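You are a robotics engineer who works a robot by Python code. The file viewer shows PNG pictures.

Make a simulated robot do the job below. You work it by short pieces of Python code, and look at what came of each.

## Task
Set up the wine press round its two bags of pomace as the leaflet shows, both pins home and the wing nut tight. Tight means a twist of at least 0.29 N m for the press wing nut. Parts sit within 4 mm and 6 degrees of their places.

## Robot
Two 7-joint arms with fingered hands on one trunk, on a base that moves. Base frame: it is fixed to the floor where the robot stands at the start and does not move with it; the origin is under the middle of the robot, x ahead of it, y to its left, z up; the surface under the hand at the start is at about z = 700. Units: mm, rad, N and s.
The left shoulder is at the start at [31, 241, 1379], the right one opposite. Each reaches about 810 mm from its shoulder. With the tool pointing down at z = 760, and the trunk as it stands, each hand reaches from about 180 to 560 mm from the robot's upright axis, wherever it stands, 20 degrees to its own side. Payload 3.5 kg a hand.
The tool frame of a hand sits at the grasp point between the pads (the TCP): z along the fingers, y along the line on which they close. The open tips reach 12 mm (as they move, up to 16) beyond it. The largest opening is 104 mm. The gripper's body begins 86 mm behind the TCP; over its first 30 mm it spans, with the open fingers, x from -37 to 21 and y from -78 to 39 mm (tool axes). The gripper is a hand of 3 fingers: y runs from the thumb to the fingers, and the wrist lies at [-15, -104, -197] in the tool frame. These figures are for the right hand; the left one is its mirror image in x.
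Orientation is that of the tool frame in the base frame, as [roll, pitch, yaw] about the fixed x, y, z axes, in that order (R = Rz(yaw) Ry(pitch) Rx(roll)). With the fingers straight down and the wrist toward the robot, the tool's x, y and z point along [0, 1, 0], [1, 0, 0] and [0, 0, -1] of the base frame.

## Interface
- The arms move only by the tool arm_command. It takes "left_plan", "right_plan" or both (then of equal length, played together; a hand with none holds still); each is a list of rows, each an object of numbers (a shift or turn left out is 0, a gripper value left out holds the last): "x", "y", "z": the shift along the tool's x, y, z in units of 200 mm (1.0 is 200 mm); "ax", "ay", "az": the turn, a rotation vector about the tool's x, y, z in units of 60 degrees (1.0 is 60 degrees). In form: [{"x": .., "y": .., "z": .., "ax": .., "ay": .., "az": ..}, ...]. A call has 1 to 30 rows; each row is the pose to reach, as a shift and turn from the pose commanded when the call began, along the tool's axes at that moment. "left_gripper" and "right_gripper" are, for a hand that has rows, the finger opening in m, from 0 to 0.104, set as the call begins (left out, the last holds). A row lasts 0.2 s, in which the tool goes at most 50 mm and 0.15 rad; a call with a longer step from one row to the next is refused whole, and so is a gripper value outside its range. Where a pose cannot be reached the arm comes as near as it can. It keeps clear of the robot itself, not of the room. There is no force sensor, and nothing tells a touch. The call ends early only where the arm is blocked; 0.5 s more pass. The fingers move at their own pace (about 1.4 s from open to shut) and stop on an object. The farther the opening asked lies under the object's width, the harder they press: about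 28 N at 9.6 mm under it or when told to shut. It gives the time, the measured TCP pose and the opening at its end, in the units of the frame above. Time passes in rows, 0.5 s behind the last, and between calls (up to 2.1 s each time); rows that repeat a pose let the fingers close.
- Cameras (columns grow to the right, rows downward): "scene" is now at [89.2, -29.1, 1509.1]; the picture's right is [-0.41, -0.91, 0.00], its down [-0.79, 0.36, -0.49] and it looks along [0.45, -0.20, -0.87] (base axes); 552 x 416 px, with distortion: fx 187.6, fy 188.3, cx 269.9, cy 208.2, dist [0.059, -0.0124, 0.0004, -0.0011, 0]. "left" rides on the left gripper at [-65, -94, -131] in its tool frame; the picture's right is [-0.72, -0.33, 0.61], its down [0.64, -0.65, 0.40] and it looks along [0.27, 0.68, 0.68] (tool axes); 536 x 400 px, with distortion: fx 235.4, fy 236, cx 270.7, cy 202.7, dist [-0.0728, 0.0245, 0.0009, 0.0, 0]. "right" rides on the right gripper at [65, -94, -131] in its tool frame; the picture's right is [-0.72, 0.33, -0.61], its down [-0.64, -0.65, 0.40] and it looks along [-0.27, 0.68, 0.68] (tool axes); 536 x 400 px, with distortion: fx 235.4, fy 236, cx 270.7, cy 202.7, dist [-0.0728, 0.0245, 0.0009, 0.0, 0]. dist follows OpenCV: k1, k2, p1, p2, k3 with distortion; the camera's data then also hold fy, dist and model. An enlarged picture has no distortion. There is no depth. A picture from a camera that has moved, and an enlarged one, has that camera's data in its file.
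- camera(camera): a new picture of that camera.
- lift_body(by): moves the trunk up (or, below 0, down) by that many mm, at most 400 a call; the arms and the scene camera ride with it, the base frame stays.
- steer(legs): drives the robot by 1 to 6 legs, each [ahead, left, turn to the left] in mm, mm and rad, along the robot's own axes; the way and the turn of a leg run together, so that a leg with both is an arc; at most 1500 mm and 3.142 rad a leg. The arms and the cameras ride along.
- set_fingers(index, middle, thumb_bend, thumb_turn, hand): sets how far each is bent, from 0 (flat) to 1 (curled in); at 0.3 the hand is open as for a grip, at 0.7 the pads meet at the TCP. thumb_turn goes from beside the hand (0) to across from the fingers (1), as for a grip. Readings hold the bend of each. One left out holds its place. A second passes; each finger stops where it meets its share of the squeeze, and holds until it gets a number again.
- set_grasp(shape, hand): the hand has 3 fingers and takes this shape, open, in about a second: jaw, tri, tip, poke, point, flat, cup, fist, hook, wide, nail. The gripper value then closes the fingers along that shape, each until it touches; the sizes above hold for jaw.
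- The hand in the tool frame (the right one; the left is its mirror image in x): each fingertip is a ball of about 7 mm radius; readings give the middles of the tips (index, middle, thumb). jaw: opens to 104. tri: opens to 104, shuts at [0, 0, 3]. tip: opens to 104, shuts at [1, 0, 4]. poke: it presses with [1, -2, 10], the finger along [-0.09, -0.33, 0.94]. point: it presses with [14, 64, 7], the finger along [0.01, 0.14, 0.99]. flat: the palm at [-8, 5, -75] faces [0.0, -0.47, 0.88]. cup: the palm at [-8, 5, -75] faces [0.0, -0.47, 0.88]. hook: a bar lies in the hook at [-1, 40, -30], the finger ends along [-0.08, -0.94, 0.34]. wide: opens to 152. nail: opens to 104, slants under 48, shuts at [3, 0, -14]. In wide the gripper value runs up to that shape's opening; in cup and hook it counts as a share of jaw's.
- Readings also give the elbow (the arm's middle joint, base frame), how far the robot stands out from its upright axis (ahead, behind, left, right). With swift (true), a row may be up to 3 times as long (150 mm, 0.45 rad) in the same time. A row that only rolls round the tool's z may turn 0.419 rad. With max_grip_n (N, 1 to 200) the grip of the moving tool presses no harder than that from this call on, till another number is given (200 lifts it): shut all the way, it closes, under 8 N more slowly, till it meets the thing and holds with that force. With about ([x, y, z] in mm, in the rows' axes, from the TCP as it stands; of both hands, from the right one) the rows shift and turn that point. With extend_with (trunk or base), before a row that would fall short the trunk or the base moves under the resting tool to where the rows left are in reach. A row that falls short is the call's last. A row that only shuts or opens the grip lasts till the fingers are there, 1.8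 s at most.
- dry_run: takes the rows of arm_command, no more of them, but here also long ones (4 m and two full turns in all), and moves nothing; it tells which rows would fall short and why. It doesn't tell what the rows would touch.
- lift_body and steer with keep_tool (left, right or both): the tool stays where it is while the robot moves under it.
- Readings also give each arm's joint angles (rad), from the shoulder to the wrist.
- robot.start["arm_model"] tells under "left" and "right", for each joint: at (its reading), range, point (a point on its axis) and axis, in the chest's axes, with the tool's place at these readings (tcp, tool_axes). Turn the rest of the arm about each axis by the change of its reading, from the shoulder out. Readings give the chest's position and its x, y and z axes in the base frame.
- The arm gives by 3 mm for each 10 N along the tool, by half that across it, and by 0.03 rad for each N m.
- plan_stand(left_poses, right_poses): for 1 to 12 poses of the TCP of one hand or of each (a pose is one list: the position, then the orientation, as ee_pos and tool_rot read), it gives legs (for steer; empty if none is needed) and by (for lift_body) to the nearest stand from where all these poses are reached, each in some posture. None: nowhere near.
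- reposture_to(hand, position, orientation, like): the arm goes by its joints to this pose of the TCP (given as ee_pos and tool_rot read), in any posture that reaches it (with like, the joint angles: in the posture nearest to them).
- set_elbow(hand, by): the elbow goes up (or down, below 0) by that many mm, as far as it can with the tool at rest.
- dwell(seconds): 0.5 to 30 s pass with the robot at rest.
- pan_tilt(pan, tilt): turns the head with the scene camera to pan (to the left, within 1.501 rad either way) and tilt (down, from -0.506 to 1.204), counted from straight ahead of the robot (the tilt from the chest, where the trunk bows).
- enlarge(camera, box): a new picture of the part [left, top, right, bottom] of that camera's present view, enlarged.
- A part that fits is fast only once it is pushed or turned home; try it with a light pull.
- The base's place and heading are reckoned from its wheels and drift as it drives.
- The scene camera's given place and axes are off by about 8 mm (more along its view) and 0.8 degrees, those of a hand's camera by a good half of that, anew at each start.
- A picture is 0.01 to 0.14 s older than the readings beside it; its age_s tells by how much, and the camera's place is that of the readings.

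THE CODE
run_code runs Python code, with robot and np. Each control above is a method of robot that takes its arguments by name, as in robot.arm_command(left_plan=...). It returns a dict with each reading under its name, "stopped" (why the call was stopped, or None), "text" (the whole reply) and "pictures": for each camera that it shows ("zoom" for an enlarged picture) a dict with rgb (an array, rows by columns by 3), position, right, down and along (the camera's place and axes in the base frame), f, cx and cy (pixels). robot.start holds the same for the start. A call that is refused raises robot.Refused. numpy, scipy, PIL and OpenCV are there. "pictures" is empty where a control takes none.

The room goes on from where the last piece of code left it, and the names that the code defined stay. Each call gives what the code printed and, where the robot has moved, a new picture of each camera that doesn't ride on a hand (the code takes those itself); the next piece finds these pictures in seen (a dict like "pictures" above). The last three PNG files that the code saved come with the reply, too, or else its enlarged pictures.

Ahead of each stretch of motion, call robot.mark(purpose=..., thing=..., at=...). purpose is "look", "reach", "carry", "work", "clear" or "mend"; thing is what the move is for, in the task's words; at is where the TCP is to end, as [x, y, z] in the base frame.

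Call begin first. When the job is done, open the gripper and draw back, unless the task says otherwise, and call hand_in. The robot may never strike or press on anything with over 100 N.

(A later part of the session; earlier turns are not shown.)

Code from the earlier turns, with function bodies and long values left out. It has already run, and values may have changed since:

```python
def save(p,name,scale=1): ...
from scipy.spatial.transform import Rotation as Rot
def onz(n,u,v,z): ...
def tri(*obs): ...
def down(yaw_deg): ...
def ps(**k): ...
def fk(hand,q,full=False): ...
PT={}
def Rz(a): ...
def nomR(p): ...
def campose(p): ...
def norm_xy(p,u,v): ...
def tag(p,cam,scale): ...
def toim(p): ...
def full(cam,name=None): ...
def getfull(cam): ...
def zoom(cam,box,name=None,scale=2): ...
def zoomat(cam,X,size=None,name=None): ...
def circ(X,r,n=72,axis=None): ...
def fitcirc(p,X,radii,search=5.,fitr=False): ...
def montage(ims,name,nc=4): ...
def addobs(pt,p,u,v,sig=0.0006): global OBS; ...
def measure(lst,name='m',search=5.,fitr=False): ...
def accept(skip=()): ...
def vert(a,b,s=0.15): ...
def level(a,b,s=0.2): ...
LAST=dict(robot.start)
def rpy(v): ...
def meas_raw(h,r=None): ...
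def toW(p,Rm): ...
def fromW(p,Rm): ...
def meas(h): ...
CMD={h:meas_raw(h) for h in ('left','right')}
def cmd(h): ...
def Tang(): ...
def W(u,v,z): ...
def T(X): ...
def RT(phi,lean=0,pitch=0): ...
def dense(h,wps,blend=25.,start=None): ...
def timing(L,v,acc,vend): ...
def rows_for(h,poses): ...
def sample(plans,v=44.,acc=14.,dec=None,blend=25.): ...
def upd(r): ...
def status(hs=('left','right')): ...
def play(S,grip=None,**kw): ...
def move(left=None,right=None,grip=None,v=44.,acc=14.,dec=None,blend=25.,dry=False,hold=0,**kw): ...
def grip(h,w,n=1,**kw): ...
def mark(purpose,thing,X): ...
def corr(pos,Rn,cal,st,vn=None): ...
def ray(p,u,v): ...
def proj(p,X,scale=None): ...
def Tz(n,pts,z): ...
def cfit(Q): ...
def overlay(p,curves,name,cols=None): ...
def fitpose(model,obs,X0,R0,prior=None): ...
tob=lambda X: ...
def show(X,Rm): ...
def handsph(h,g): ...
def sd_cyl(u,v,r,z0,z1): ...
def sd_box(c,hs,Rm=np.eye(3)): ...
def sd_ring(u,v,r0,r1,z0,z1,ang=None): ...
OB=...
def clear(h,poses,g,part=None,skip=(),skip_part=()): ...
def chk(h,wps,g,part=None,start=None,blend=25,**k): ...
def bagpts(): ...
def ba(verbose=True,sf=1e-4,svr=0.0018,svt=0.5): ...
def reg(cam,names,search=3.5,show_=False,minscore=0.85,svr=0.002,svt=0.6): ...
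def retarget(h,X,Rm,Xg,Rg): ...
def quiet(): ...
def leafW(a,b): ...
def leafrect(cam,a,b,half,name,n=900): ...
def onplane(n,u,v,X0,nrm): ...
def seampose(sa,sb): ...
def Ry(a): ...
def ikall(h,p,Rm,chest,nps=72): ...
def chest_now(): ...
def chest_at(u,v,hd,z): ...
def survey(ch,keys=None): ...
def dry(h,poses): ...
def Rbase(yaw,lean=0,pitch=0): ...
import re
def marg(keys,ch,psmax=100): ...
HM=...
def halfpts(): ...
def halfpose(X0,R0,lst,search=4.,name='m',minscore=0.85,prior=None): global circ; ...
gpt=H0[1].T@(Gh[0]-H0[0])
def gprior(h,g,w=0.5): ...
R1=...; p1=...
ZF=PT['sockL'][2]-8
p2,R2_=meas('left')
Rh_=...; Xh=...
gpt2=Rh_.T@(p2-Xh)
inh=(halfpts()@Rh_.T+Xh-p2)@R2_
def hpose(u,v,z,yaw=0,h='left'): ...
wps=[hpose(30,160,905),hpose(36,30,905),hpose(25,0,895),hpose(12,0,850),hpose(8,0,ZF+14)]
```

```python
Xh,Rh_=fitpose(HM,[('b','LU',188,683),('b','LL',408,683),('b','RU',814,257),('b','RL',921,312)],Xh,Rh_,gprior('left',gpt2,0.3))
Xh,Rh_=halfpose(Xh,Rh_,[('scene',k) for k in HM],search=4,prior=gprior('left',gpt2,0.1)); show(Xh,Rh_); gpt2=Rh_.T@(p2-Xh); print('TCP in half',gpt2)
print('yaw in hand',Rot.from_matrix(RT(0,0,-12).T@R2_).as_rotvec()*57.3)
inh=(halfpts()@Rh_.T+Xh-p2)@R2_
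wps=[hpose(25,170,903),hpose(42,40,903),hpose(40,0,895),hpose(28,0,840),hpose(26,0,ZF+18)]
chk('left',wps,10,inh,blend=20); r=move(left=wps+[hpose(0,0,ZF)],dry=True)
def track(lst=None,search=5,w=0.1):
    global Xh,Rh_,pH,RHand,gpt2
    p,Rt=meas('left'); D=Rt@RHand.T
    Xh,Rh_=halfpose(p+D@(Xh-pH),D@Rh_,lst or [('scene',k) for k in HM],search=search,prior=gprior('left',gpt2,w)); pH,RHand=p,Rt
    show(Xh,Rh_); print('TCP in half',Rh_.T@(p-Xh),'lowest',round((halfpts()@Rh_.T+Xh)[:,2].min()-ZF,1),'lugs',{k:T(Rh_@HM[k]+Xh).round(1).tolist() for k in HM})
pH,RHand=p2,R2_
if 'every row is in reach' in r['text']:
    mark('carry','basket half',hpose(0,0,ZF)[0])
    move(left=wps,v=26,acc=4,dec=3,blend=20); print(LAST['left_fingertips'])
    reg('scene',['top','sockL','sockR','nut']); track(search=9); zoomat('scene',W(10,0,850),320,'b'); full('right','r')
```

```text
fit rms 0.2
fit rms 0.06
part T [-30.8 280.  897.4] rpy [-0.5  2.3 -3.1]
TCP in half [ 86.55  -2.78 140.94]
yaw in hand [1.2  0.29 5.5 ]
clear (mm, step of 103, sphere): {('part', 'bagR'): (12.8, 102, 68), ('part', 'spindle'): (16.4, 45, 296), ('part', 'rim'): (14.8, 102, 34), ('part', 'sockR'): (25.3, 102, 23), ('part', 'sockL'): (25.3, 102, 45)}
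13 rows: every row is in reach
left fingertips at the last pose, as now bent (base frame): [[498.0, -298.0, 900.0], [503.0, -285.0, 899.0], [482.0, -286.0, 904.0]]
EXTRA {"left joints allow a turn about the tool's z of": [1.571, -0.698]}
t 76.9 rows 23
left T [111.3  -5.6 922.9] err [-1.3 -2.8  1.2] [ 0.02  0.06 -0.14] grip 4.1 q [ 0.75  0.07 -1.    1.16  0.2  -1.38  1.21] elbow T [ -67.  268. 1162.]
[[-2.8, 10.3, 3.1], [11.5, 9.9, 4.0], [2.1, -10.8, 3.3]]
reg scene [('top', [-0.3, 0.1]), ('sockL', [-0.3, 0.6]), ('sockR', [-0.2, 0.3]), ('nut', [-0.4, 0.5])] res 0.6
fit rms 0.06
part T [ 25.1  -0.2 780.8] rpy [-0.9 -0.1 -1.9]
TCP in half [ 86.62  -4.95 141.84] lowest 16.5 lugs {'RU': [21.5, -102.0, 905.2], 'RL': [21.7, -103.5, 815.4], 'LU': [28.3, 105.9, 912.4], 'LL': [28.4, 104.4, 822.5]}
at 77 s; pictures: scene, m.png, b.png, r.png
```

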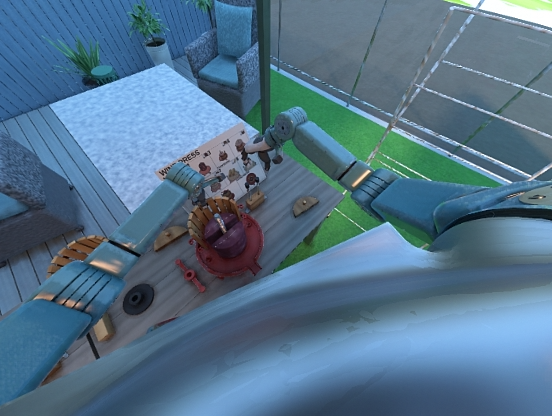

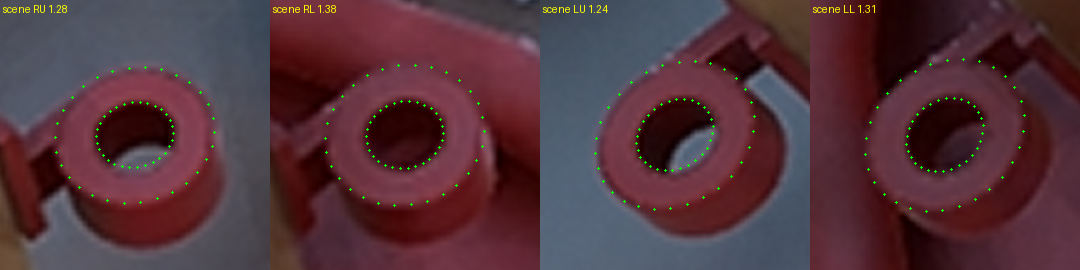

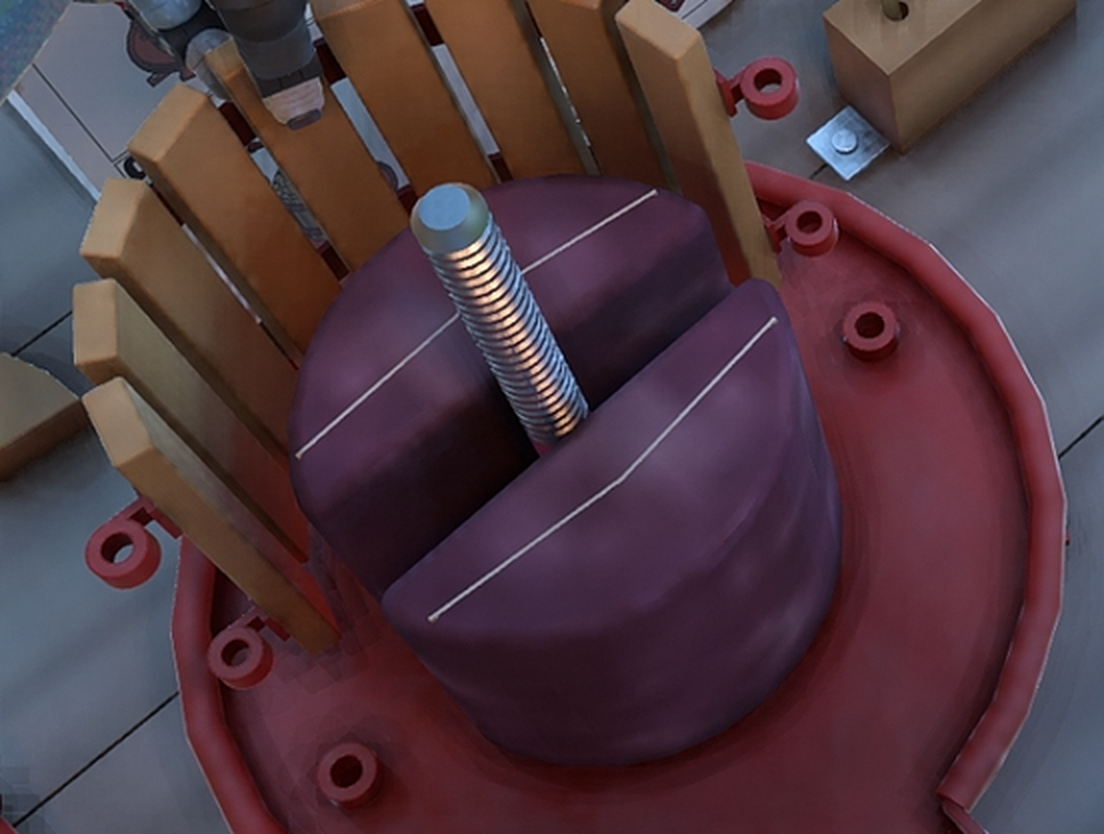

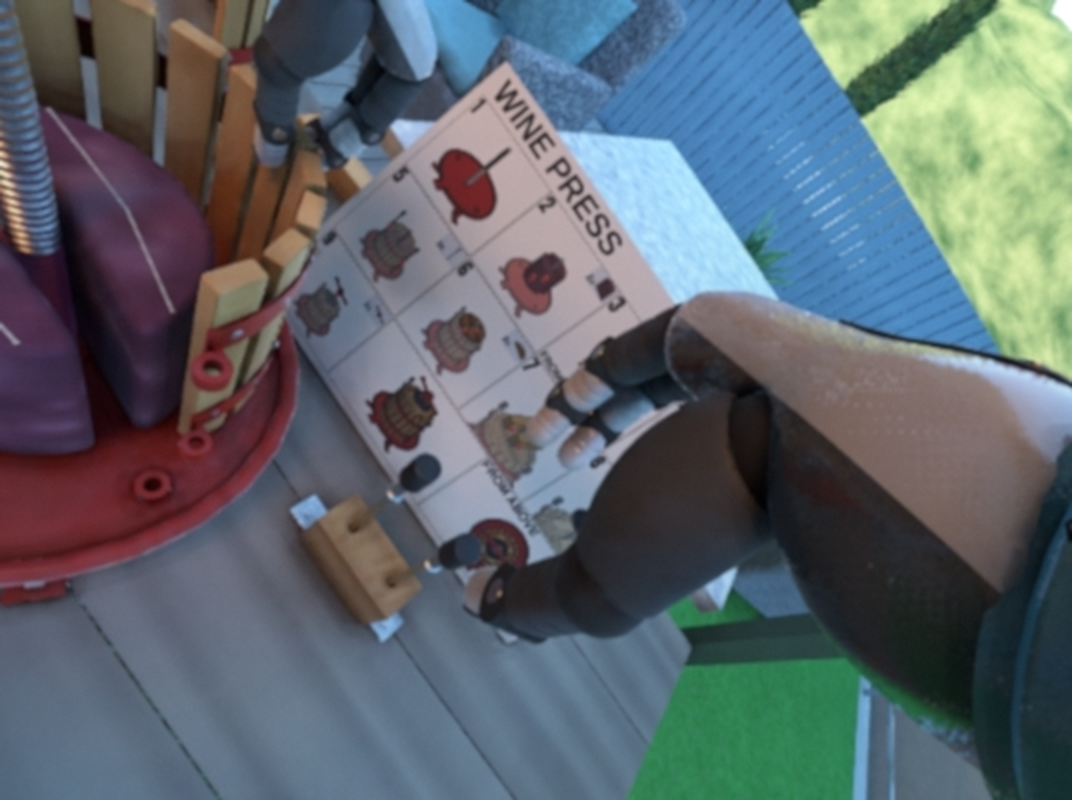

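```python
ALL=[('scene',k) for k in HM]+[('right','RU'),('right','RL')]
reg('right',['sockR','h1RL']); track(ALL,search=3,w=0.03); gpt2=Rh_.T@(pH-Xh)
wps=[hpose(12,0,ZF+6),hpose(0.5,0,ZF+3)]
move(left=wps,v=10,acc=3,dec=1.5,blend=5)
reg('scene',['top','sockL','sockR','nut']);reg('right',['sockR']); track(ALL,search=4,w=0.03); zoomat('scene',W(10,0,850),320,'b')
```

```text
weak right h1RL 0.47
reg right [('sockR', [-0.1, 0.2])] res 0.0
weak right RU 0.8
weak right RL 0.7
fit rms 0.05
part T [ 25.3  -0.2 780.5] rpy [-0.9 -0.2 -1.9]
TCP in half [ 86.47  -4.93 142.09] lowest 16.3 lugs {'RU': [21.7, -102.1, 904.8], 'RL': [21.9, -103.5, 815.1], 'LU': [28.4, 105.9, 912.1], 'LL': [28.6, 104.4, 822.2]}
EXTRA {"left joints allow a turn about the tool's z of": [1.745, -0.698]}
t 78.8 rows 7
left T [ 86.9  -2.6 908.9] err [-1.3 -0.6  2.2] [-0.22  0.19 -0.1 ] grip 4.1 q [ 0.7   0.06 -1.02  1.2   0.16 -1.41  1.27] elbow T [ -83.  272. 1152.]
reg scene [('top', [-0.1, 0.1]), ('sockL', [-0.3, 0.4]), ('sockR', [-0.3, 0.2]), ('nut', [-0.5, 0.5])] res 0.4
  weak right sockR 0.67
no landmarks right
weak right RU 0.76
weak right RL 0.73
fit rms 0.02
part T [ -0.1   0.7 766.3] rpy [-0.3  0.4 -0.1]
TCP in half [ 86.02  -3.91 143.14] lowest 2.8 lugs {'RU': [0.6, -102.7, 889.4], 'RL': [-0.0, -103.1, 799.7], 'LU': [0.9, 105.3, 899.1], 'LL': [0.3, 104.8, 809.2]}
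at 79 s; pictures: scene, m.png, b.png
```

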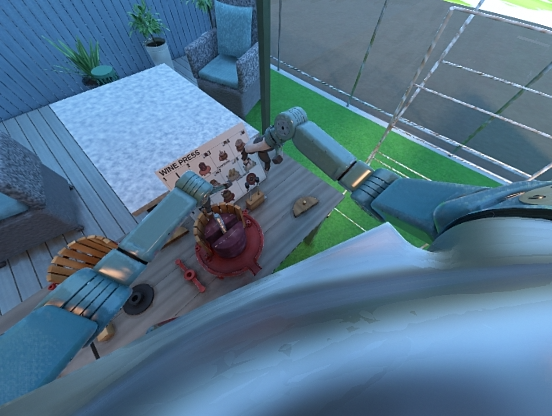

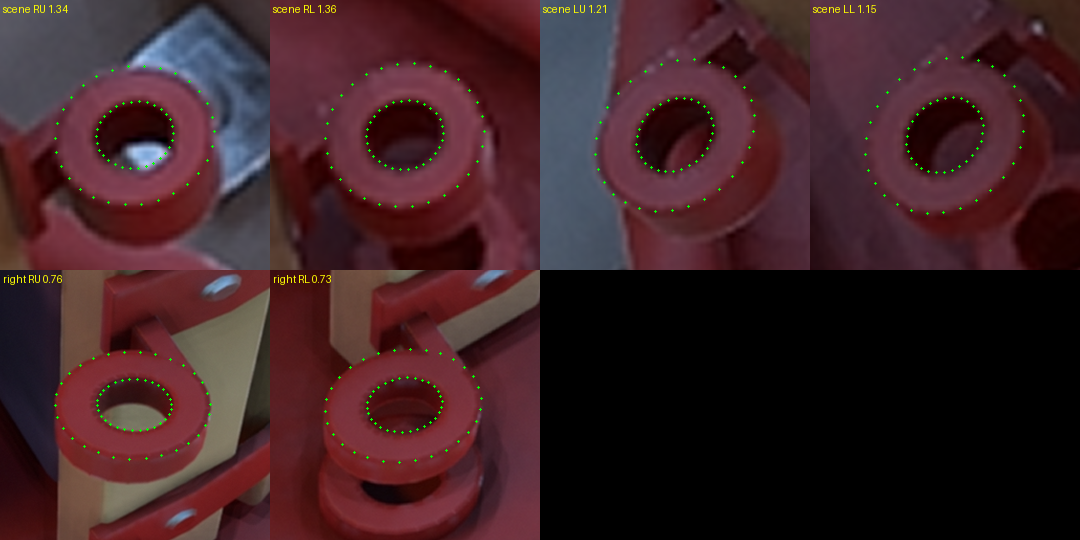

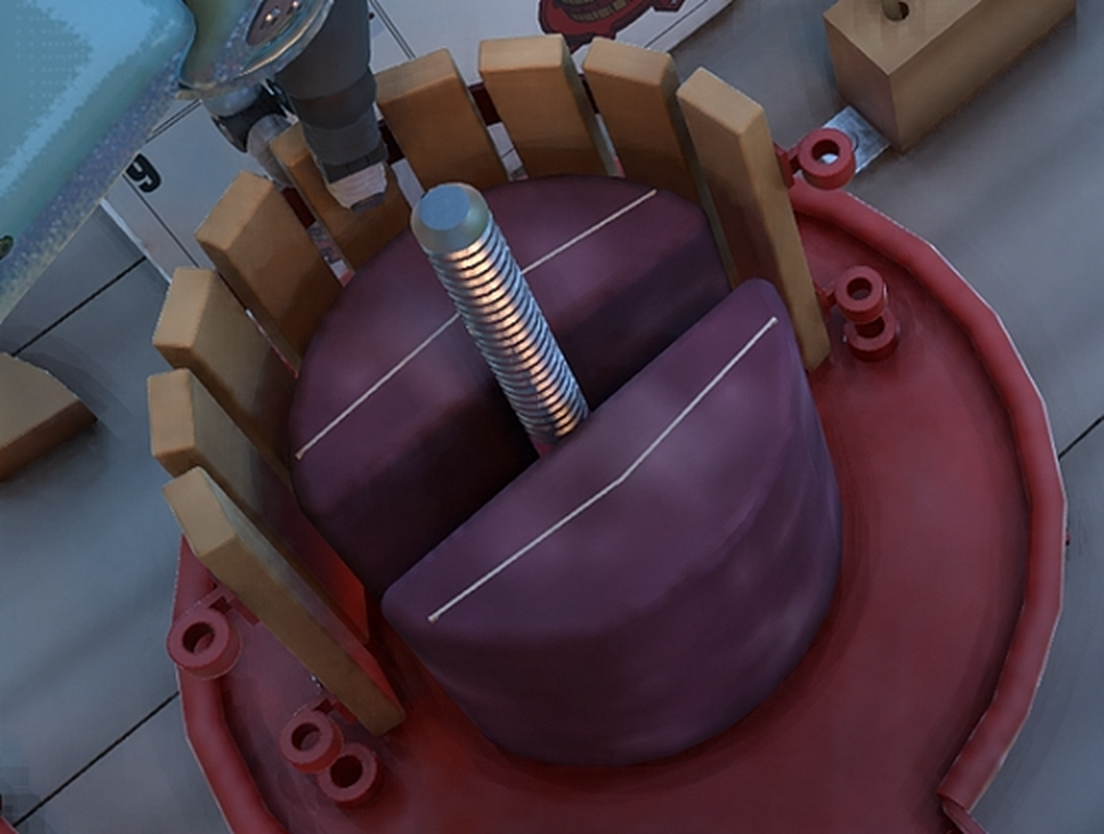

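```python
import functools
_reg,_halfpose=reg,halfpose
reg=functools.partial(_reg,minscore=0.62); halfpose=functools.partial(_halfpose,minscore=0.62)
reg('right',['sockR']); track(ALL,search=2,w=0.03); gpt2=Rh_.T@(pH-Xh)
g=hpose(0,0,ZF-0.8); p0,R0=cmd('left')
play({'left':[(g[0]+[0,0,3],g[1]),(g[0]+[0,0,1.5],g[1]),(g[0]+[0,0,.5],g[1]),g]})
reg('scene',['top','sockL','sockR','nut']);reg('right',['sockR']); track(ALL,search=3,w=0.03)
```

```text
reg right [('sockR', [-0.2, 0.2])] res 0.0
fit rms 0.04
part T [ -0.2   0.7 766.5] rpy [-0.2  0.4 -0. ]
TCP in half [ 86.14  -3.95 142.9 ] lowest 3.1 lugs {'RU': [0.6, -102.7, 889.6], 'RL': [0.0, -103.1, 799.8], 'LU': [0.7, 105.2, 899.4], 'LL': [0.1, 104.9, 809.5]}
EXTRA {"left joints allow a turn about the tool's z of": [1.745, -0.698]}
t 80.1 rows 4
left T [ 86.2  -5.1 903.2] err [-1.2 -1.8  0.5] [ 0.06  0.08 -0.29] grip 4.1 q [ 0.71  0.06 -1.05  1.18  0.16 -1.4   1.29] elbow T [ -79.  267. 1150.]
reg scene [('top', [-0.6, 0.1]), ('sockL', [-0.0, 0.5]), ('sockR', [0.1, 0.1]), ('nut', [-0.4, 0.4])] res 1.1
  weak right sockR 0.59
no landmarks right
fit rms 0.04
part T [  0.2  -0.3 762. ] rpy [-0.   0.1 -0.1]
TCP in half [ 85.73  -4.72 141.39] lowest -1.0 lugs {'RU': [0.3, -104.3, 884.6], 'RL': [0.1, -104.3, 794.9], 'LU': [0.6, 103.6, 895.2], 'LL': [0.4, 103.6, 805.3]}
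at 80 s; pictures: scene, m.png
```

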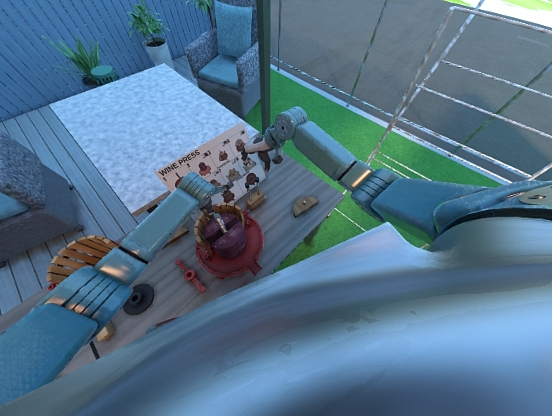

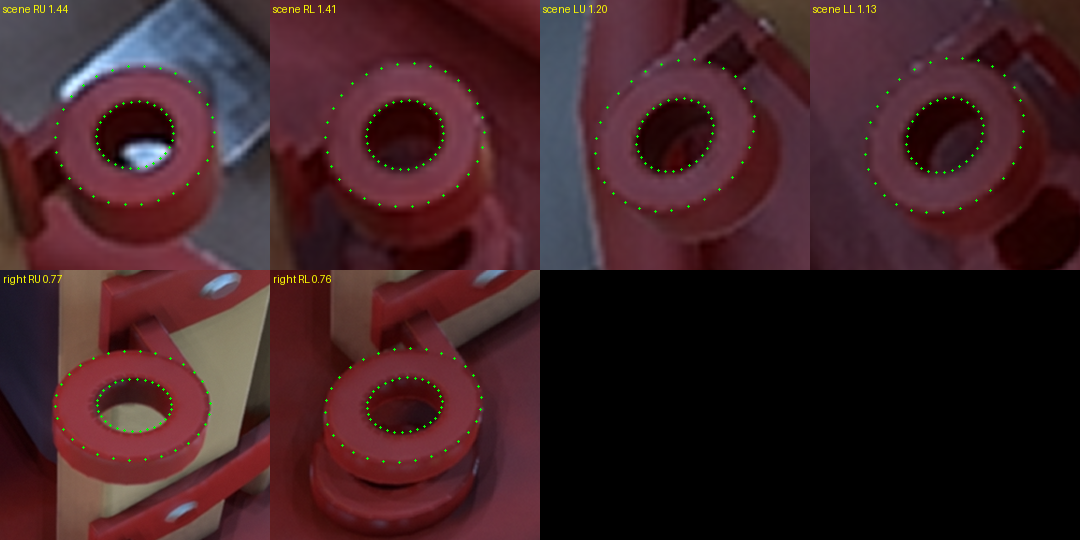

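```python
OB['rear']=sd_ring(0,0,80.5,92,762,922,0)
p0,R0=cmd('left'); RH1=RT(-3,0,-10)
h1c=(T(PT['h1LU'])+T(PT['h1RU']))/2; print(h1c)
hov=(W(330,395,1090),RH1)
wps=[(p0+[0,0,45],R0),(W(130,120,1020),RH1),hov]
chk('left',wps,34); r=move(left=wps,dry=True)
if 'every row is in reach' in r['text']:
    mark('clear','basket half',p0+[0,0,45]); grip('left',34)
    mark('reach','second basket half',W(337,395,842)); move(left=wps,acc=8)
    print(LAST['chest position'],LAST['chest axes'])
    reg('scene',['top','sockL','sockR','nut','plate']);reg('right',['sockR','knob1'])
    Xr,Rr=halfpose(Xh,Rh_,ALL,search=3); show(Xr,Rr); print({k:T(Rr@HM[k]+Xr).round(1).tolist() for k in HM})
def probe(zs,ys=(0,80),lean=30):
    x,y,h=LAST['robot x, y, heading']
    for z in zs:
      for yy in ys:
        f=lambda a,b,c,ph,le:toW(Rz(h)@np.array([a,b,0.])+[x,y,c],Rz(h)@Rz(-Tang())@RT(ph,le))
        poses=[f(400,150,950,-45,0),f(270,yy,z+40,-90,lean)]+[f(a,yy,z,-90,lean) for a in range(230,-1,-10)]
        t=dry('left',poses); m=re.search(r'row (\d+): ([^;]*);([^;]*)',t); print(z,yy,(230-10*(int(m.group(1))-3),m.group(2),m.group(3)) if m else t[:60])
probe((720,760))
```

```text
[251.24 395.55 830.43]
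clear (mm, step of 137, sphere): {('hand', 'bagR'): (9.2, 0, 0), ('hand', 'rear'): (8.2, 4, 0)}
16 rows: every row is in reach
left fingertips at the last pose, as now bent (base frame): [[864.0, -10.0, 1086.0], [869.0, 4.0, 1085.0], [848.0, 3.0, 1090.0]]
EXTRA {"left joints allow a turn about the tool's z of": [1.745, -0.698]}
t 81.5 rows 1
left T [ 86.   -5.2 903.2] err [-1.4 -1.8  0.5] [ 0.    0.14 -0.23] grip 32.8 q [ 0.71  0.06 -1.05  1.18  0.17 -1.4   1.29] elbow T [ -78.  268. 1154.]
EXTRA {"left joints allow a turn about the tool's z of": [0.524, -1.047]}
t 85.4 rows 18
left T [ 331.1  392.8 1091.9] err [ 1.1 -2.2  1.9] [-0.18 -0.16 -0.37] grip 32.8 q [ 0.99  0.8  -0.58  0.99  0.83 -1.28  0.24] elbow T [ -11.  471. 1270.]
[108.9, -12.0, 1381.0] [[0.7557, -0.6542, -0.0302], [0.6545, 0.7561, 0.0], [0.0228, -0.0198, 0.9995]]
reg scene [('top', [-0.2, 0.2]), ('sockL', [-0.1, 0.5]), ('sockR', [0.2, 0.1]), ('nut', [-0.4, 0.4]), ('plate', [-0.3, 0.6])] res 0.8
  weak right sockR 0.61
reg right [('knob1', [-0.1, -0.0])] res 0.0
fit rms 0.06
part T [  0.1  -0.2 762.5] rpy [ 0.1  0.1 -0. ]
{'RU': [0.3, -104.3, 884.9], 'RL': [0.1, -104.2, 795.2], 'LU': [0.3, 103.5, 895.9], 'LL': [0.2, 103.7, 806.0]}
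720 0 (240, 'the arm is stretched', ' short by 10.0 mm and 0.035 rad')
720 80 (230, 'the arm is stretched', ' short by 25.0 mm and 0.0 rad')
760 0 (100, "the arm would meet the robot's body", ' short by 10.0 mm and 0.0 rad')
760 80 (90, "the arm would meet the robot's body", ' short by 10.0 mm and 0.0 rad')
at 85 s; pictures: scene, m.png
```

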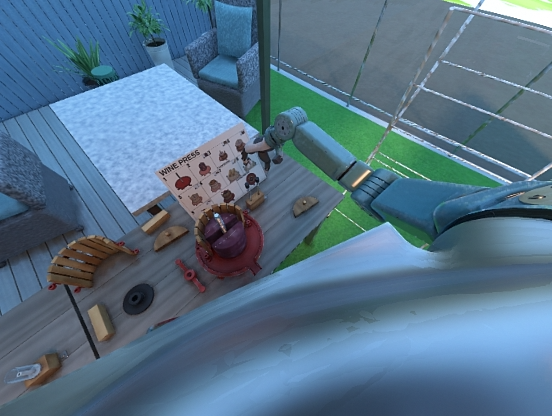

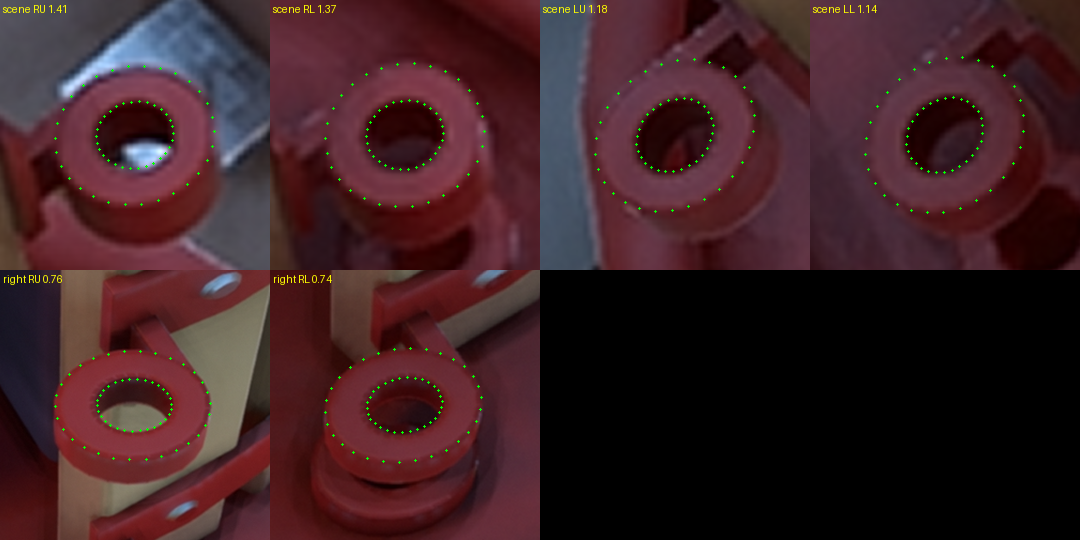

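```python
def lift(by,keep=None):
    b={h:meas_raw(h) for h in ('left','right')}
    r=robot.lift_body(by=by,**({'keep_tool':keep} if keep else {})); upd(r)
    if r['stopped']: print('STOPPED',r['text'])
    for h in b: print(h,'moved',(meas_raw(h)[0]-b[h][0]).round(1)); CMD[h]=meas_raw(h)
    print('t',r['time'],'chest',r['chest position'],r['chest axes'][0],'out',r['stands out'],r['robot x, y, heading']); status()
lift(-90,'right')
probe((660,700,760))
```

```text
left moved [ -1.3   0.1 -91. ]
right moved [0.2 0.3 0.5]
t 87.5 chest [117.8, -22.2, 1291.3] [0.7542, -0.6529, -0.0697] out [634.0, 240.0, 538.0, 439.0] [100.7, -8.5, -0.713]
left T [ 329.9  392.4 1000.9] err [0. 0. 0.] [0. 0. 0.] grip 32.8 q [ 0.9   0.74 -0.31  1.1   0.67 -1.38  0.19] elbow T [ -10.  462. 1156.]
right T [  58.  -223.1  990.7] err [0. 0. 0.] [0. 0. 0.] grip 54.2 q [ 0.71  0.47 -0.45  1.67  0.84 -1.4  -0.19] elbow T [-294. -292. 1085.]
660 0 (140, "the arm would meet the robot's body", ' short by 10.0 mm and 0.0 rad')
660 80 (130, "the arm would meet the robot's body", ' short by 12.0 mm and 0.0 rad')
700 0 (100, "the arm would meet the robot's body", ' short by 8.0 mm and 0.0 rad')
700 80 (90, "the arm would meet the robot's body", ' short by 9.0 mm and 0.0 rad')
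760 0 (100, "the arm would meet the robot's body", ' short by 8.0 mm and 0.0 rad')
760 80 (90, "the arm would meet the robot's body", ' short by 9.0 mm and 0.0 rad')
at 88 s; pictures: scene
```

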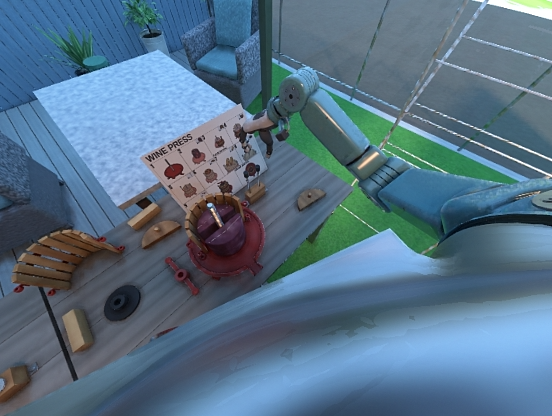

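```python
lift(-100,'right')
measure([('scene',k) for k in ['sockL','sockR','top','nut','plate','knob1','h1RU','h1RL','h1LU','h1LL']]+[('left',k) for k in ['h1RU','h1RL','knob1','h1LL']],search=4)
full('left','l')
```

```text
left moved [  0.8   0.2 -99.2]
right moved [-0.1  0.2  0.2]
t 89.7 chest [137.3, -38.0, 1191.4] [0.7486, -0.6481, -0.14] out [633.0, 240.0, 538.0, 445.0] [100.7, -8.5, -0.713]
left T [330.6 392.9 901.7] err [0. 0. 0.] [0. 0. 0.] grip 32.8 q [ 0.85  0.74 -0.15  1.25  0.62 -1.48  0.18] elbow T [  -0.  460. 1033.]
right T [  57.9 -223.   990.9] err [0. 0. 0.] [0. 0. 0.] grip 54.2 q [ 0.92  0.49 -0.39  1.85  0.93 -1.67 -0.04] elbow T [-251. -314. 1015.]
0 scene sockL shift mm [-0.1  0.6] r [4.67 8.95] score 1.23
1 scene sockR shift mm [-0.1  0.3] r [4.67 8.95] score 0.98
2 scene top shift mm [-0.1  0.4] r [5.95] score 1.88
3 scene nut shift mm [-0.4  0.6] r [ 9.45 19.8 ] score 1.18
4 scene plate shift mm [-0.4  0.8] r [10.1 20.5] score 1.07
5 scene knob1 shift mm [-0.2  0.5] r [6.7] score 0.99
6 scene h1RU shift mm [-0.5  0.6] r [3.8 7.9] score 1.46
7 scene h1RL shift mm [-0.3  0.7] r [3.8 7.9] score 1.43
scene h1LU out of view
8 scene h1LL shift mm [-0.5  0.8] r [3.8 7.9] score 1.46
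9 left h1RU shift mm [-0.4 -1.2] r [3.8 7.9] score 0.97
10 left h1RL shift mm [-0.1 -1. ] r [3.8 7.9] score 0.51
left knob1 out of view
11 left h1LL shift mm [-0.  -1.1] r [3.8 7.9] score 0.72
at 90 s; pictures: scene, m.png, l.png
```

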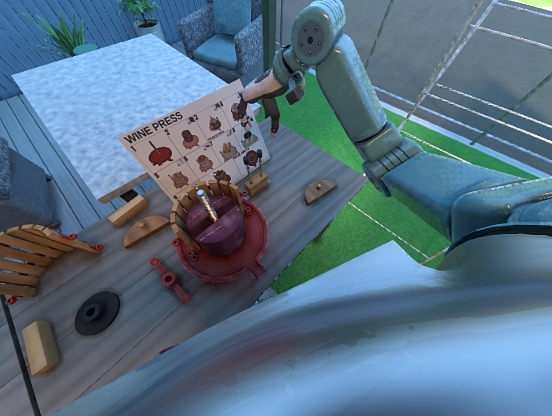

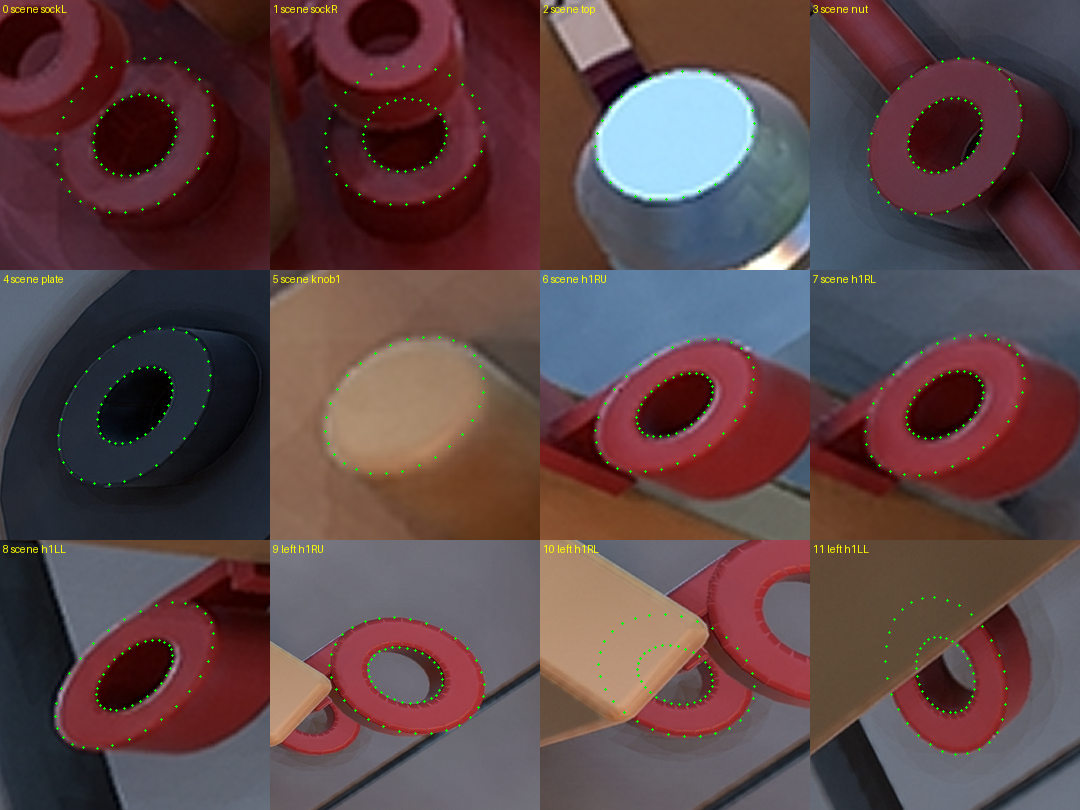

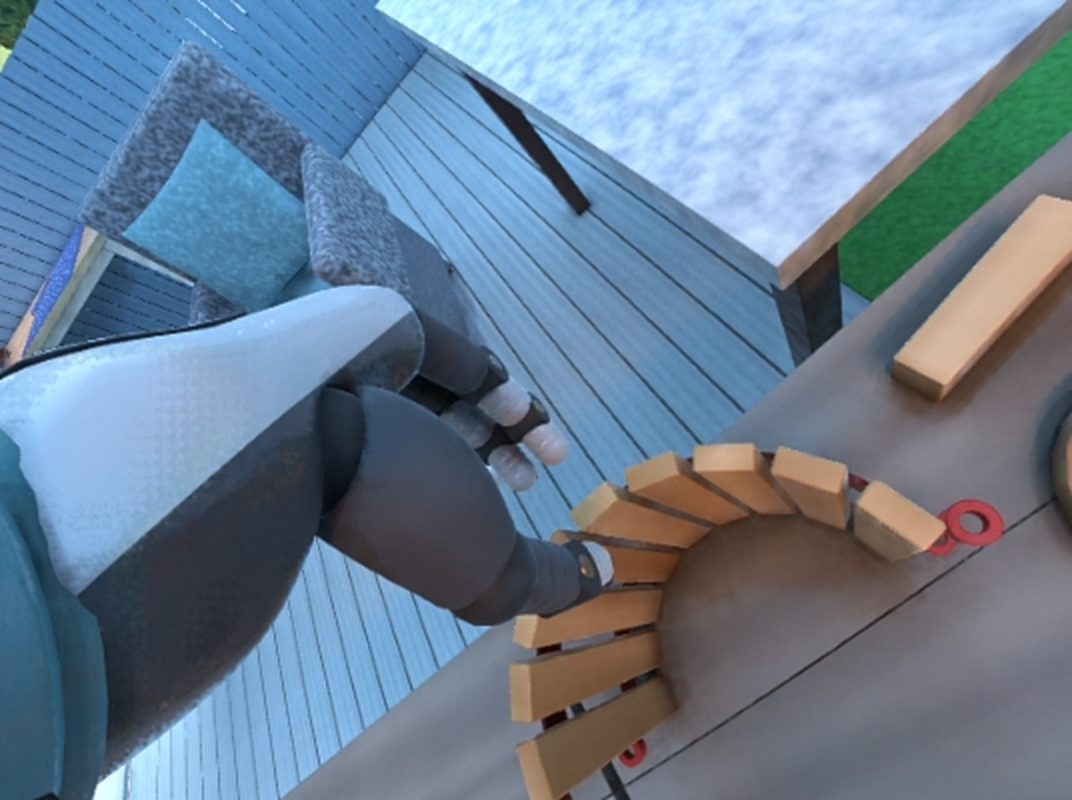

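```python
accept(skip=(1,10,11)); ba(['sockL','sockR','h1RU','h1LU','nut','plate','knob1']); ZF=PT['sockL'][2]-8.2; ZT=ZF-60.3
h1c=(T(PT['h1LU'])+T(PT['h1RU']))/2; h1y=np.degrees(seampose(T(PT['h1LU'])[:2],T(PT['h1RU'])[:2])[1]); print(h1c,h1y)
RH1=RT(h1y-2,0,-11); gH=W(h1c[0]+85.4,h1c[1]-1.5,841.5)
H0=(W(*h1c[:2],ZT),Rz(Tang()+np.radians(h1y))); inh=(halfpts()@H0[1].T+H0[0]-gH)@RH1
del OB['h1']
OB['body']=sd_cyl(-372+35,130-13,135,600,1300)
OB['stuff']=sd_box([150,300,715],[200,220,26])
f=lambda u,v,z,ph:(W(u,v,z),RT(ph-2,0,-11))
cw=[f(332,392,900,0),f(215,330,985,-45),f(50,260,1040,-110),f(-105,185,1048,-168),f(-124,100,1048,-180),f(-126,0,1048,-180)]
dn=[f(-122,0,1025,-180),f(-113,1,980,-180),f(-112,1.5,921,-180)]
chk('left',cw+dn,10,inh,start=(gH,RH1),blend=30,skip_part=('table','stuff'))
r=move(left=[(gH,RH1)]+cw+dn+[f(-86,1.5,903,-180)],dry=True)
ch=chest_now()
for p_ in [(gH,RH1)]+cw+dn:
    o=[s for s in ikall('left',*p_,ch,36) if s[2][5]<0.3]; print(T(p_[0]).round(),[(round(s[1]),round(s[0],2)) for s in o])
```

```text
rms 0.29 cost 20.5 worst []
scene [ 0.2  -0.1  -0.18] [ 1.27  0.36 -0.11] f% -0.0 sd [0.06 0.07 0.08] [0.86 0.86 1.21] 0.01
left [ 0.35  0.42 -0.34] [-3.95 -0.39  3.37] f% -0.0 sd [0.08 0.08 0.08] [0.96 0.73 0.96] 0.01
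right [-0.04 -0.    0.34] [-0.21 -1.44  0.76] f% -0.0 sd [0.08 0.08 0.08] [0.61 0.71 0.98] 0.01
stand 1 [-1.   -1.11] 0.21
spindle [ 411.15 -258.87  994.23] ang -20.02
sockL [  0.02 104.05 770.79] [0.51 0.45 1.33]
sockR [   0.02 -103.94  770.85] [0.5  0.45 1.36]
h1RU [251.41 291.71 825.16] [0.8  0.74 1.3 ]
h1LU [251.39 499.69 835.74] [1.02 0.94 1.38]
nut [ 17.52 193.97 732.79] [0.58 0.52 1.37]
plate [ 87.62 375.42 729.12] [0.79 0.75 1.42]
knob1 [228.66 167.4  739.92] [0.71 0.64 1.39]
[251.4  395.7  830.45] 0.004819755714719661
clear (mm, step of 339, sphere): {('part', 'rear'): (9.5, 261, 45), ('part', 'bagR'): (26.0, 264, 45), ('part', 'bagF'): (12.9, 329, 0), ('part', 'spindle'): (16.5, 278, 328), ('hand', 'body'): (25.8, 283, 14), ('part', 'rim'): (14.6, 338, 34), ('part', 'sockR'): (26.3, 338, 45), ('part', 'sockL'): (26.3, 338, 23)}
35 rows: left hand would fall short: row 23, 24, 25, 26 (row 23: the arm would meet the robot's body; short by 10.0 mm and 0.017 rad; another posture of the arm reaches the last pose; with extend_with the robot looks for a place from which the rows are in reach)
left fingertips at the last pose, as now bent (base frame): [[312.0, -214.0, 895.0], [305.0, -231.0, 895.0], [354.0, -238.0, 905.0]]
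[337. 394. 842.] [(-150, np.float64(0.05)), (-140, np.float64(0.19)), (-130, np.float64(0.33)), (-120, np.float64(0.46)), (-110, np.float64(0.42)), (-100, np.float64(0.4)), (-90, np.float64(0.38)), (-80, np.float64(0.38)), (-70, np.float64(0.4)), (-60, np.float64(0.43)), (-50, np.float64(0.46)), (-40, np.float64(0.51)), (-30, np.float64(0.57)), (-20, np.float64(0.58)), (-10, np.float64(0.57)), (0, np.float64(0.58)), (10, np.float64(0.6)), (20, np.float64(0.63)), (30, np.float64(0.67)), (40, np.float64(0.72)), (50, np.float64(0.78)), (60, np.float64(0.85)), (70, np.float64(0.93)), (80, np.float64(1.01)), (90, np.float64(1.05)), (100, np.float64(0.83)), (110, np.float64(0.55)), (120, np.float64(0.29)), (130, np.float64(0.06)), (150, np.float64(0.01)), (160, np.float64(0.03))]
[332. 392. 900.] [(-150, np.float64(0.11)), (-140, np.float64(0.25)), (-130, np.float64(0.39)), (-120, np.float64(0.4)), (-110, np.float64(0.36)), (-100, np.float64(0.34)), (-90, np.float64(0.33)), (-80, np.float64(0.34)), (-70, np.float64(0.36)), (-60, np.float64(0.39)), (-50, np.float64(0.44)), (-40, np.float64(0.46)), (-30, np.float64(0.43)), (-20, np.float64(0.4)), (-10, np.float64(0.4)), (0, np.float64(0.4)), (10, np.float64(0.43)), (20, np.float64(0.46)), (30, np.float64(0.51)), (40, np.float64(0.57)), (50, np.float64(0.64)), (60, np.float64(0.72)), (70, np.float64(0.81)), (80, np.float64(0.9)), (90, np.float64(1.0)), (100, np.float64(0.7)), (110, np.float64(0.4)), (120, np.float64(0.14)), (120, np.float64(0.05)), (130, np.float64(0.14)), (140, np.float64(0.19)), (150, np.float64(0.14)), (160, np.float64(0.04))]
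[215. 330. 985.] [(-160, np.float64(0.07)), (-150, np.float64(0.18)), (-140, np.float64(0.27)), (-130, np.float64(0.19)), (-120, np.float64(0.13)), (-110, np.float64(0.09)), (-100, np.float64(0.07)), (-90, np.float64(0.07)), (-80, np.float64(0.09)), (-70, np.float64(0.01)), (20, np.float64(0.02)), (30, np.float64(0.13)), (40, np.float64(0.25)), (50, np.float64(0.38)), (60, np.float64(0.52)), (70, np.float64(0.65)), (80, np.float64(0.76)), (90, np.float64(0.7)), (100, np.float64(0.2)), (100, np.float64(0.39)), (110, np.float64(0.57)), (120, np.float64(0.45)), (130, np.float64(0.32)), (140, np.float64(0.2))]
[  50.  260. 1040.] [(-150, np.float64(0.04)), (50, np.float64(0.13)), (60, np.float64(0.28)), (70, np.float64(0.36)), (80, np.float64(0.36)), (90, np.float64(0.36)), (90, np.float64(0.28)), (100, np.float64(0.14)), (100, np.float64(0.36)), (110, np.float64(0.36)), (120, np.float64(0.36)), (130, np.float64(0.21))]
[-105.  185. 1048.] [(50, np.float64(0.01)), (60, np.float64(0.07)), (70, np.float64(0.07)), (80, np.float64(0.07)), (90, np.float64(0.07)), (100, np.float64(0.07)), (100, np.float64(0.07)), (110, np.float64(0.07)), (110, np.float64(0.07)), (120, np.float64(0.07)), (120, np.float64(0.07)), (130, np.float64(0.07)), (130, np.float64(0.07)), (140, np.float64(0.07))]
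[-124.  100. 1048.] [(60, np.float64(0.09)), (70, np.float64(0.24)), (80, np.float64(0.29)), (90, np.float64(0.29)), (100, np.float64(0.29)), (110, np.float64(0.29)), (120, np.float64(0.29)), (130, np.float64(0.29)), (140, np.float64(0.13))]
[-126.   -0. 1048.] [(-180, np.float64(0.08)), (-170, np.float64(0.02)), (60, np.float64(0.07)), (70, np.float64(0.21)), (80, np.float64(0.35)), (90, np.float64(0.48)), (100, np.float64(0.54)), (110, np.float64(0.54)), (120, np.float64(0.44)), (130, np.float64(0.29)), (140, np.float64(0.12))]
[-122.   -0. 1025.] [(-180, np.float64(0.09)), (60, np.float64(0.09)), (70, np.float64(0.23)), (80, np.float64(0.37)), (90, np.float64(0.51)), (100, np.float64(0.54)), (110, np.float64(0.54)), (120, np.float64(0.48)), (130, np.float64(0.33)), (140, np.float64(0.15))]
[-113.    1.  980.] [(-180, np.float64(0.03)), (60, np.float64(0.13)), (70, np.float64(0.28)), (80, np.float64(0.42)), (90, np.float64(0.55)), (100, np.float64(0.56)), (110, np.float64(0.54)), (120, np.float64(0.51)), (130, np.float64(0.4)), (140, np.float64(0.21)), (150, np.float64(0.0))]
[-112.    2.  921.] [(50, np.float64(0.06)), (60, np.float64(0.2)), (70, np.float64(0.34)), (80, np.float64(0.49)), (90, np.float64(0.56)), (100, np.float64(0.55)), (110, np.float64(0.52)), (120, np.float64(0.47)), (130, np.float64(0.41)), (140, np.float64(0.3)), (150, np.float64(0.06))]
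at 90 s; pictures: scene
```

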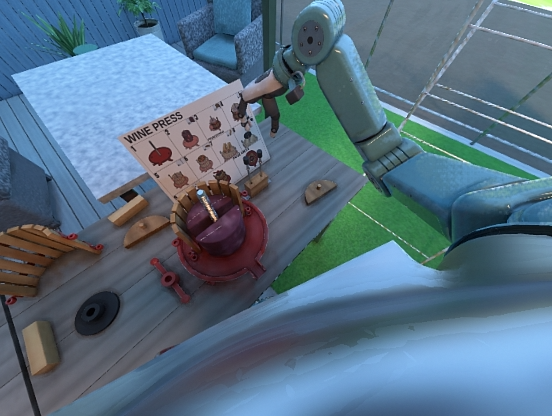

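```python
move(left=[(gH+[0,0,28],RH1),(gH,RH1)],v=30,acc=10,dec=4)
e=meas('left')[0]-gH; print('err',e)
grip('left',0); print(LAST['left_fingertips'])
pH,RHand=meas('left'); Xh,Rh_=H0; gpt2=Rh_.T@(pH-Xh); print(gpt2)
mark('carry','second basket half',W(-86,0,903))
move(left=[(gH+[0,0,20],RH1),(W(290,385,890),RH1)],v=20,acc=4,blend=10); print(LAST['left_fingertips'])
lift(150,'right'); print(LAST['left_fingertips'])
full('scene','s'); full('left','l')
```

```text
EXTRA {"left joints allow a turn about the tool's z of": [0.698, -1.222]}
t 91.5 rows 7
left T [337.  393.6 842. ] err [ 0.2 -0.6  0.5] [-0.3  -0.36 -0.16] grip 32.8 q [ 0.81  0.68 -0.17  1.1   0.58 -1.32  0.15] elbow T [  -4.  447. 1018.]
err [-0.05 -0.63  0.5 ]
EXTRA {"left joints allow a turn about the tool's z of": [0.698, -1.222]}
t 93.1 rows 1
left T [337.2 394.4 840. ] err [ 0.4  0.2 -1.5] [-0.3  -0.47 -0.05] grip 5.0 q [ 0.81  0.68 -0.17  1.1   0.58 -1.31  0.15] elbow T [  -6.  451. 1016.]
[[-8.2, 9.5, 3.9], [9.9, 10.0, 3.9], [-1.0, -10.4, 3.1]]
[ 85.8   -1.28 137.71]
EXTRA {"left joints allow a turn about the tool's z of": [1.222, -1.745]}
t 95.0 rows 8
left T [289.  384.9 889.1] err [-1.  -0.1 -0.9] [-0.18 -0.13 -0.05] grip 4.1 q [ 0.67  0.76 -0.09  1.48  0.63 -1.53  0.3 ] elbow T [ -28.  476. 1013.]
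[[-8.2, 9.5, 3.9], [9.9, 10.0, 3.9], [-1.0, -10.4, 3.1]]
left moved [  1.3  -0.1 149.4]
right moved [ 0.3 -0.9 -0.7]
t 97.8 chest [112.6, -16.0, 1339.5] [0.7553, -0.6538, -0.0454] out [599.0, 240.0, 517.0, 430.0] [100.7, -8.5, -0.713]
left T [ 290.3  385.2 1038.5] err [0. 0. 0.] [0. 0. 0.] grip 3.9 q [ 0.71  0.68 -0.12  1.29  0.55 -1.5   0.22] elbow T [ -38.  456. 1171.]
right T [  58.5 -222.5  989.4] err [0. 0. 0.] [0. 0. 0.] grip 54.2 q [ 0.64  0.44 -0.48  1.54  0.82 -1.26 -0.28] elbow T [-309. -279. 1123.]
[[-8.2, 9.5, 3.9], [9.9, 10.0, 3.9], [-1.0, -10.4, 3.1]]
at 98 s; pictures: scene, s.png, l.png
```

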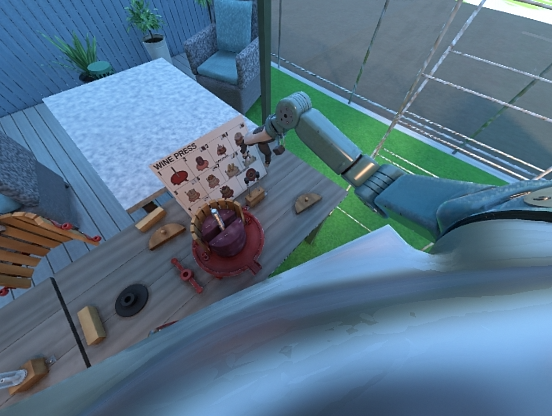

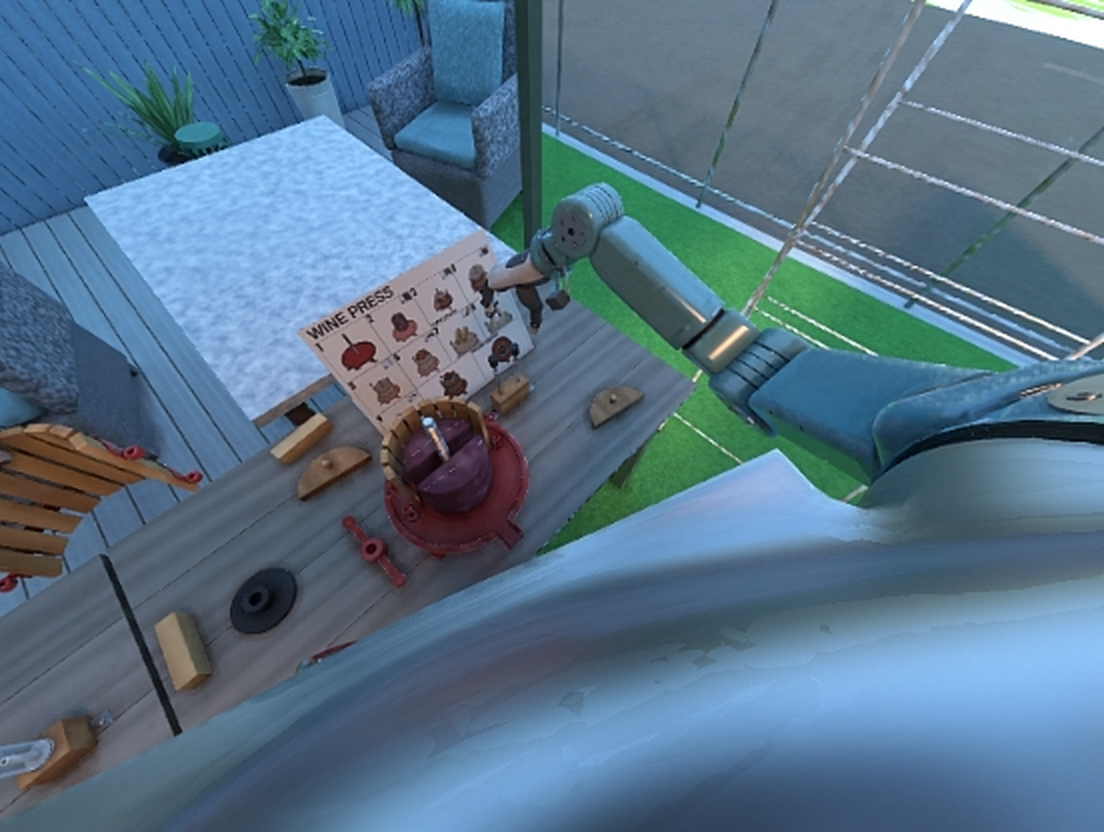

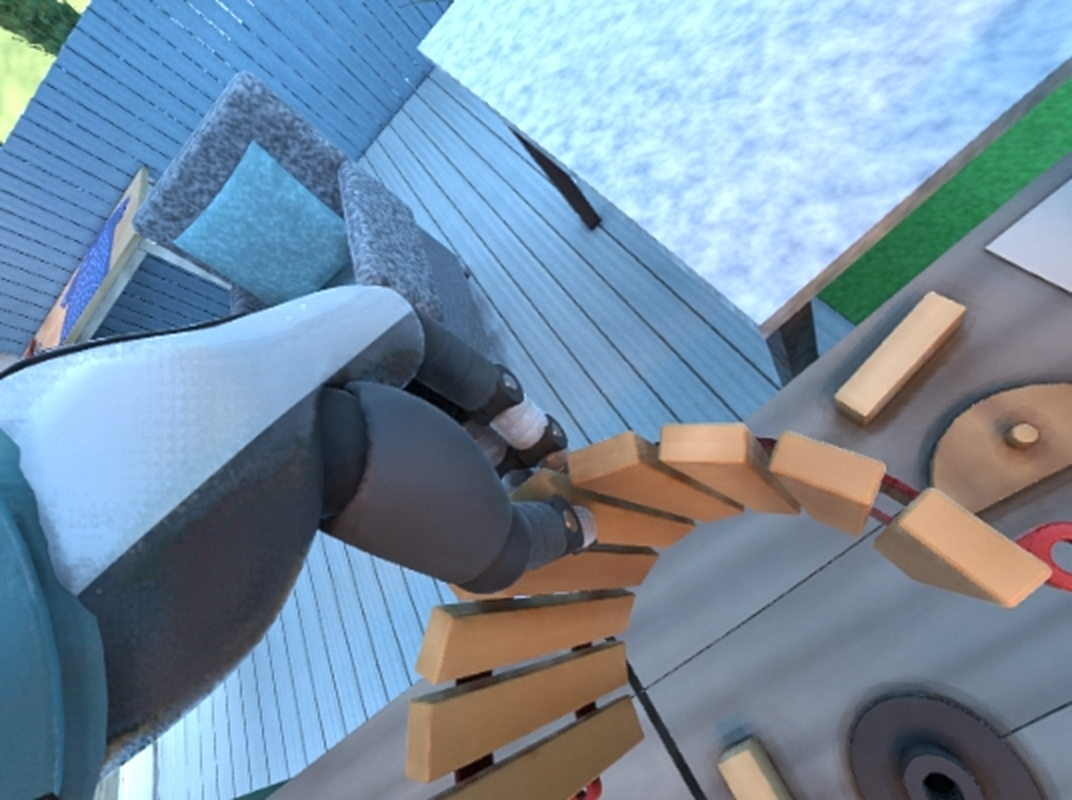

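```python
OB['body']=sd_cyl(-372,130,120,600,1100)
cw=[f(200,335,1045,-45),f(50,270,1048,-110),f(-100,200,1050,-172)]
cw2=[f(-124,100,1048,-180),f(-126,0,1048,-180)]
chk('left',cw+cw2+dn,10,inh,blend=30)
r=move(left=cw+cw2+dn+[f(-86,1.5,903,-180)],dry=True)
if 'every row is in reach' in r['text']:
    move(left=cw,v=36,acc=5,blend=40); print(LAST['left_fingertips'])
    reg('scene',['top','nut','plate','knob1']); full('scene','s'); full('left','l')
    track(search=10)
```

```text
clear (mm, step of 334, sphere): {('part', 'rear'): (13.4, 255, 45), ('part', 'bagR'): (28.7, 257, 45), ('part', 'bagF'): (12.9, 324, 0), ('part', 'spindle'): (17.4, 273, 328), ('part', 'rim'): (14.6, 333, 34), ('part', 'sockR'): (26.3, 333, 45), ('part', 'sockL'): (26.3, 333, 23)}
34 rows: left hand would fall short: row 25 (row 25: the arm would meet the robot's body; short by 33.0 mm and 4.73 rad; another posture of the arm reaches the last pose; with extend_with the robot looks for a place from which the rows are in reach)
left fingertips at the last pose, as now bent (base frame): [[326.0, -218.0, 899.0], [318.0, -234.0, 899.0], [341.0, -231.0, 904.0]]
at 98 s; pictures: scene
```

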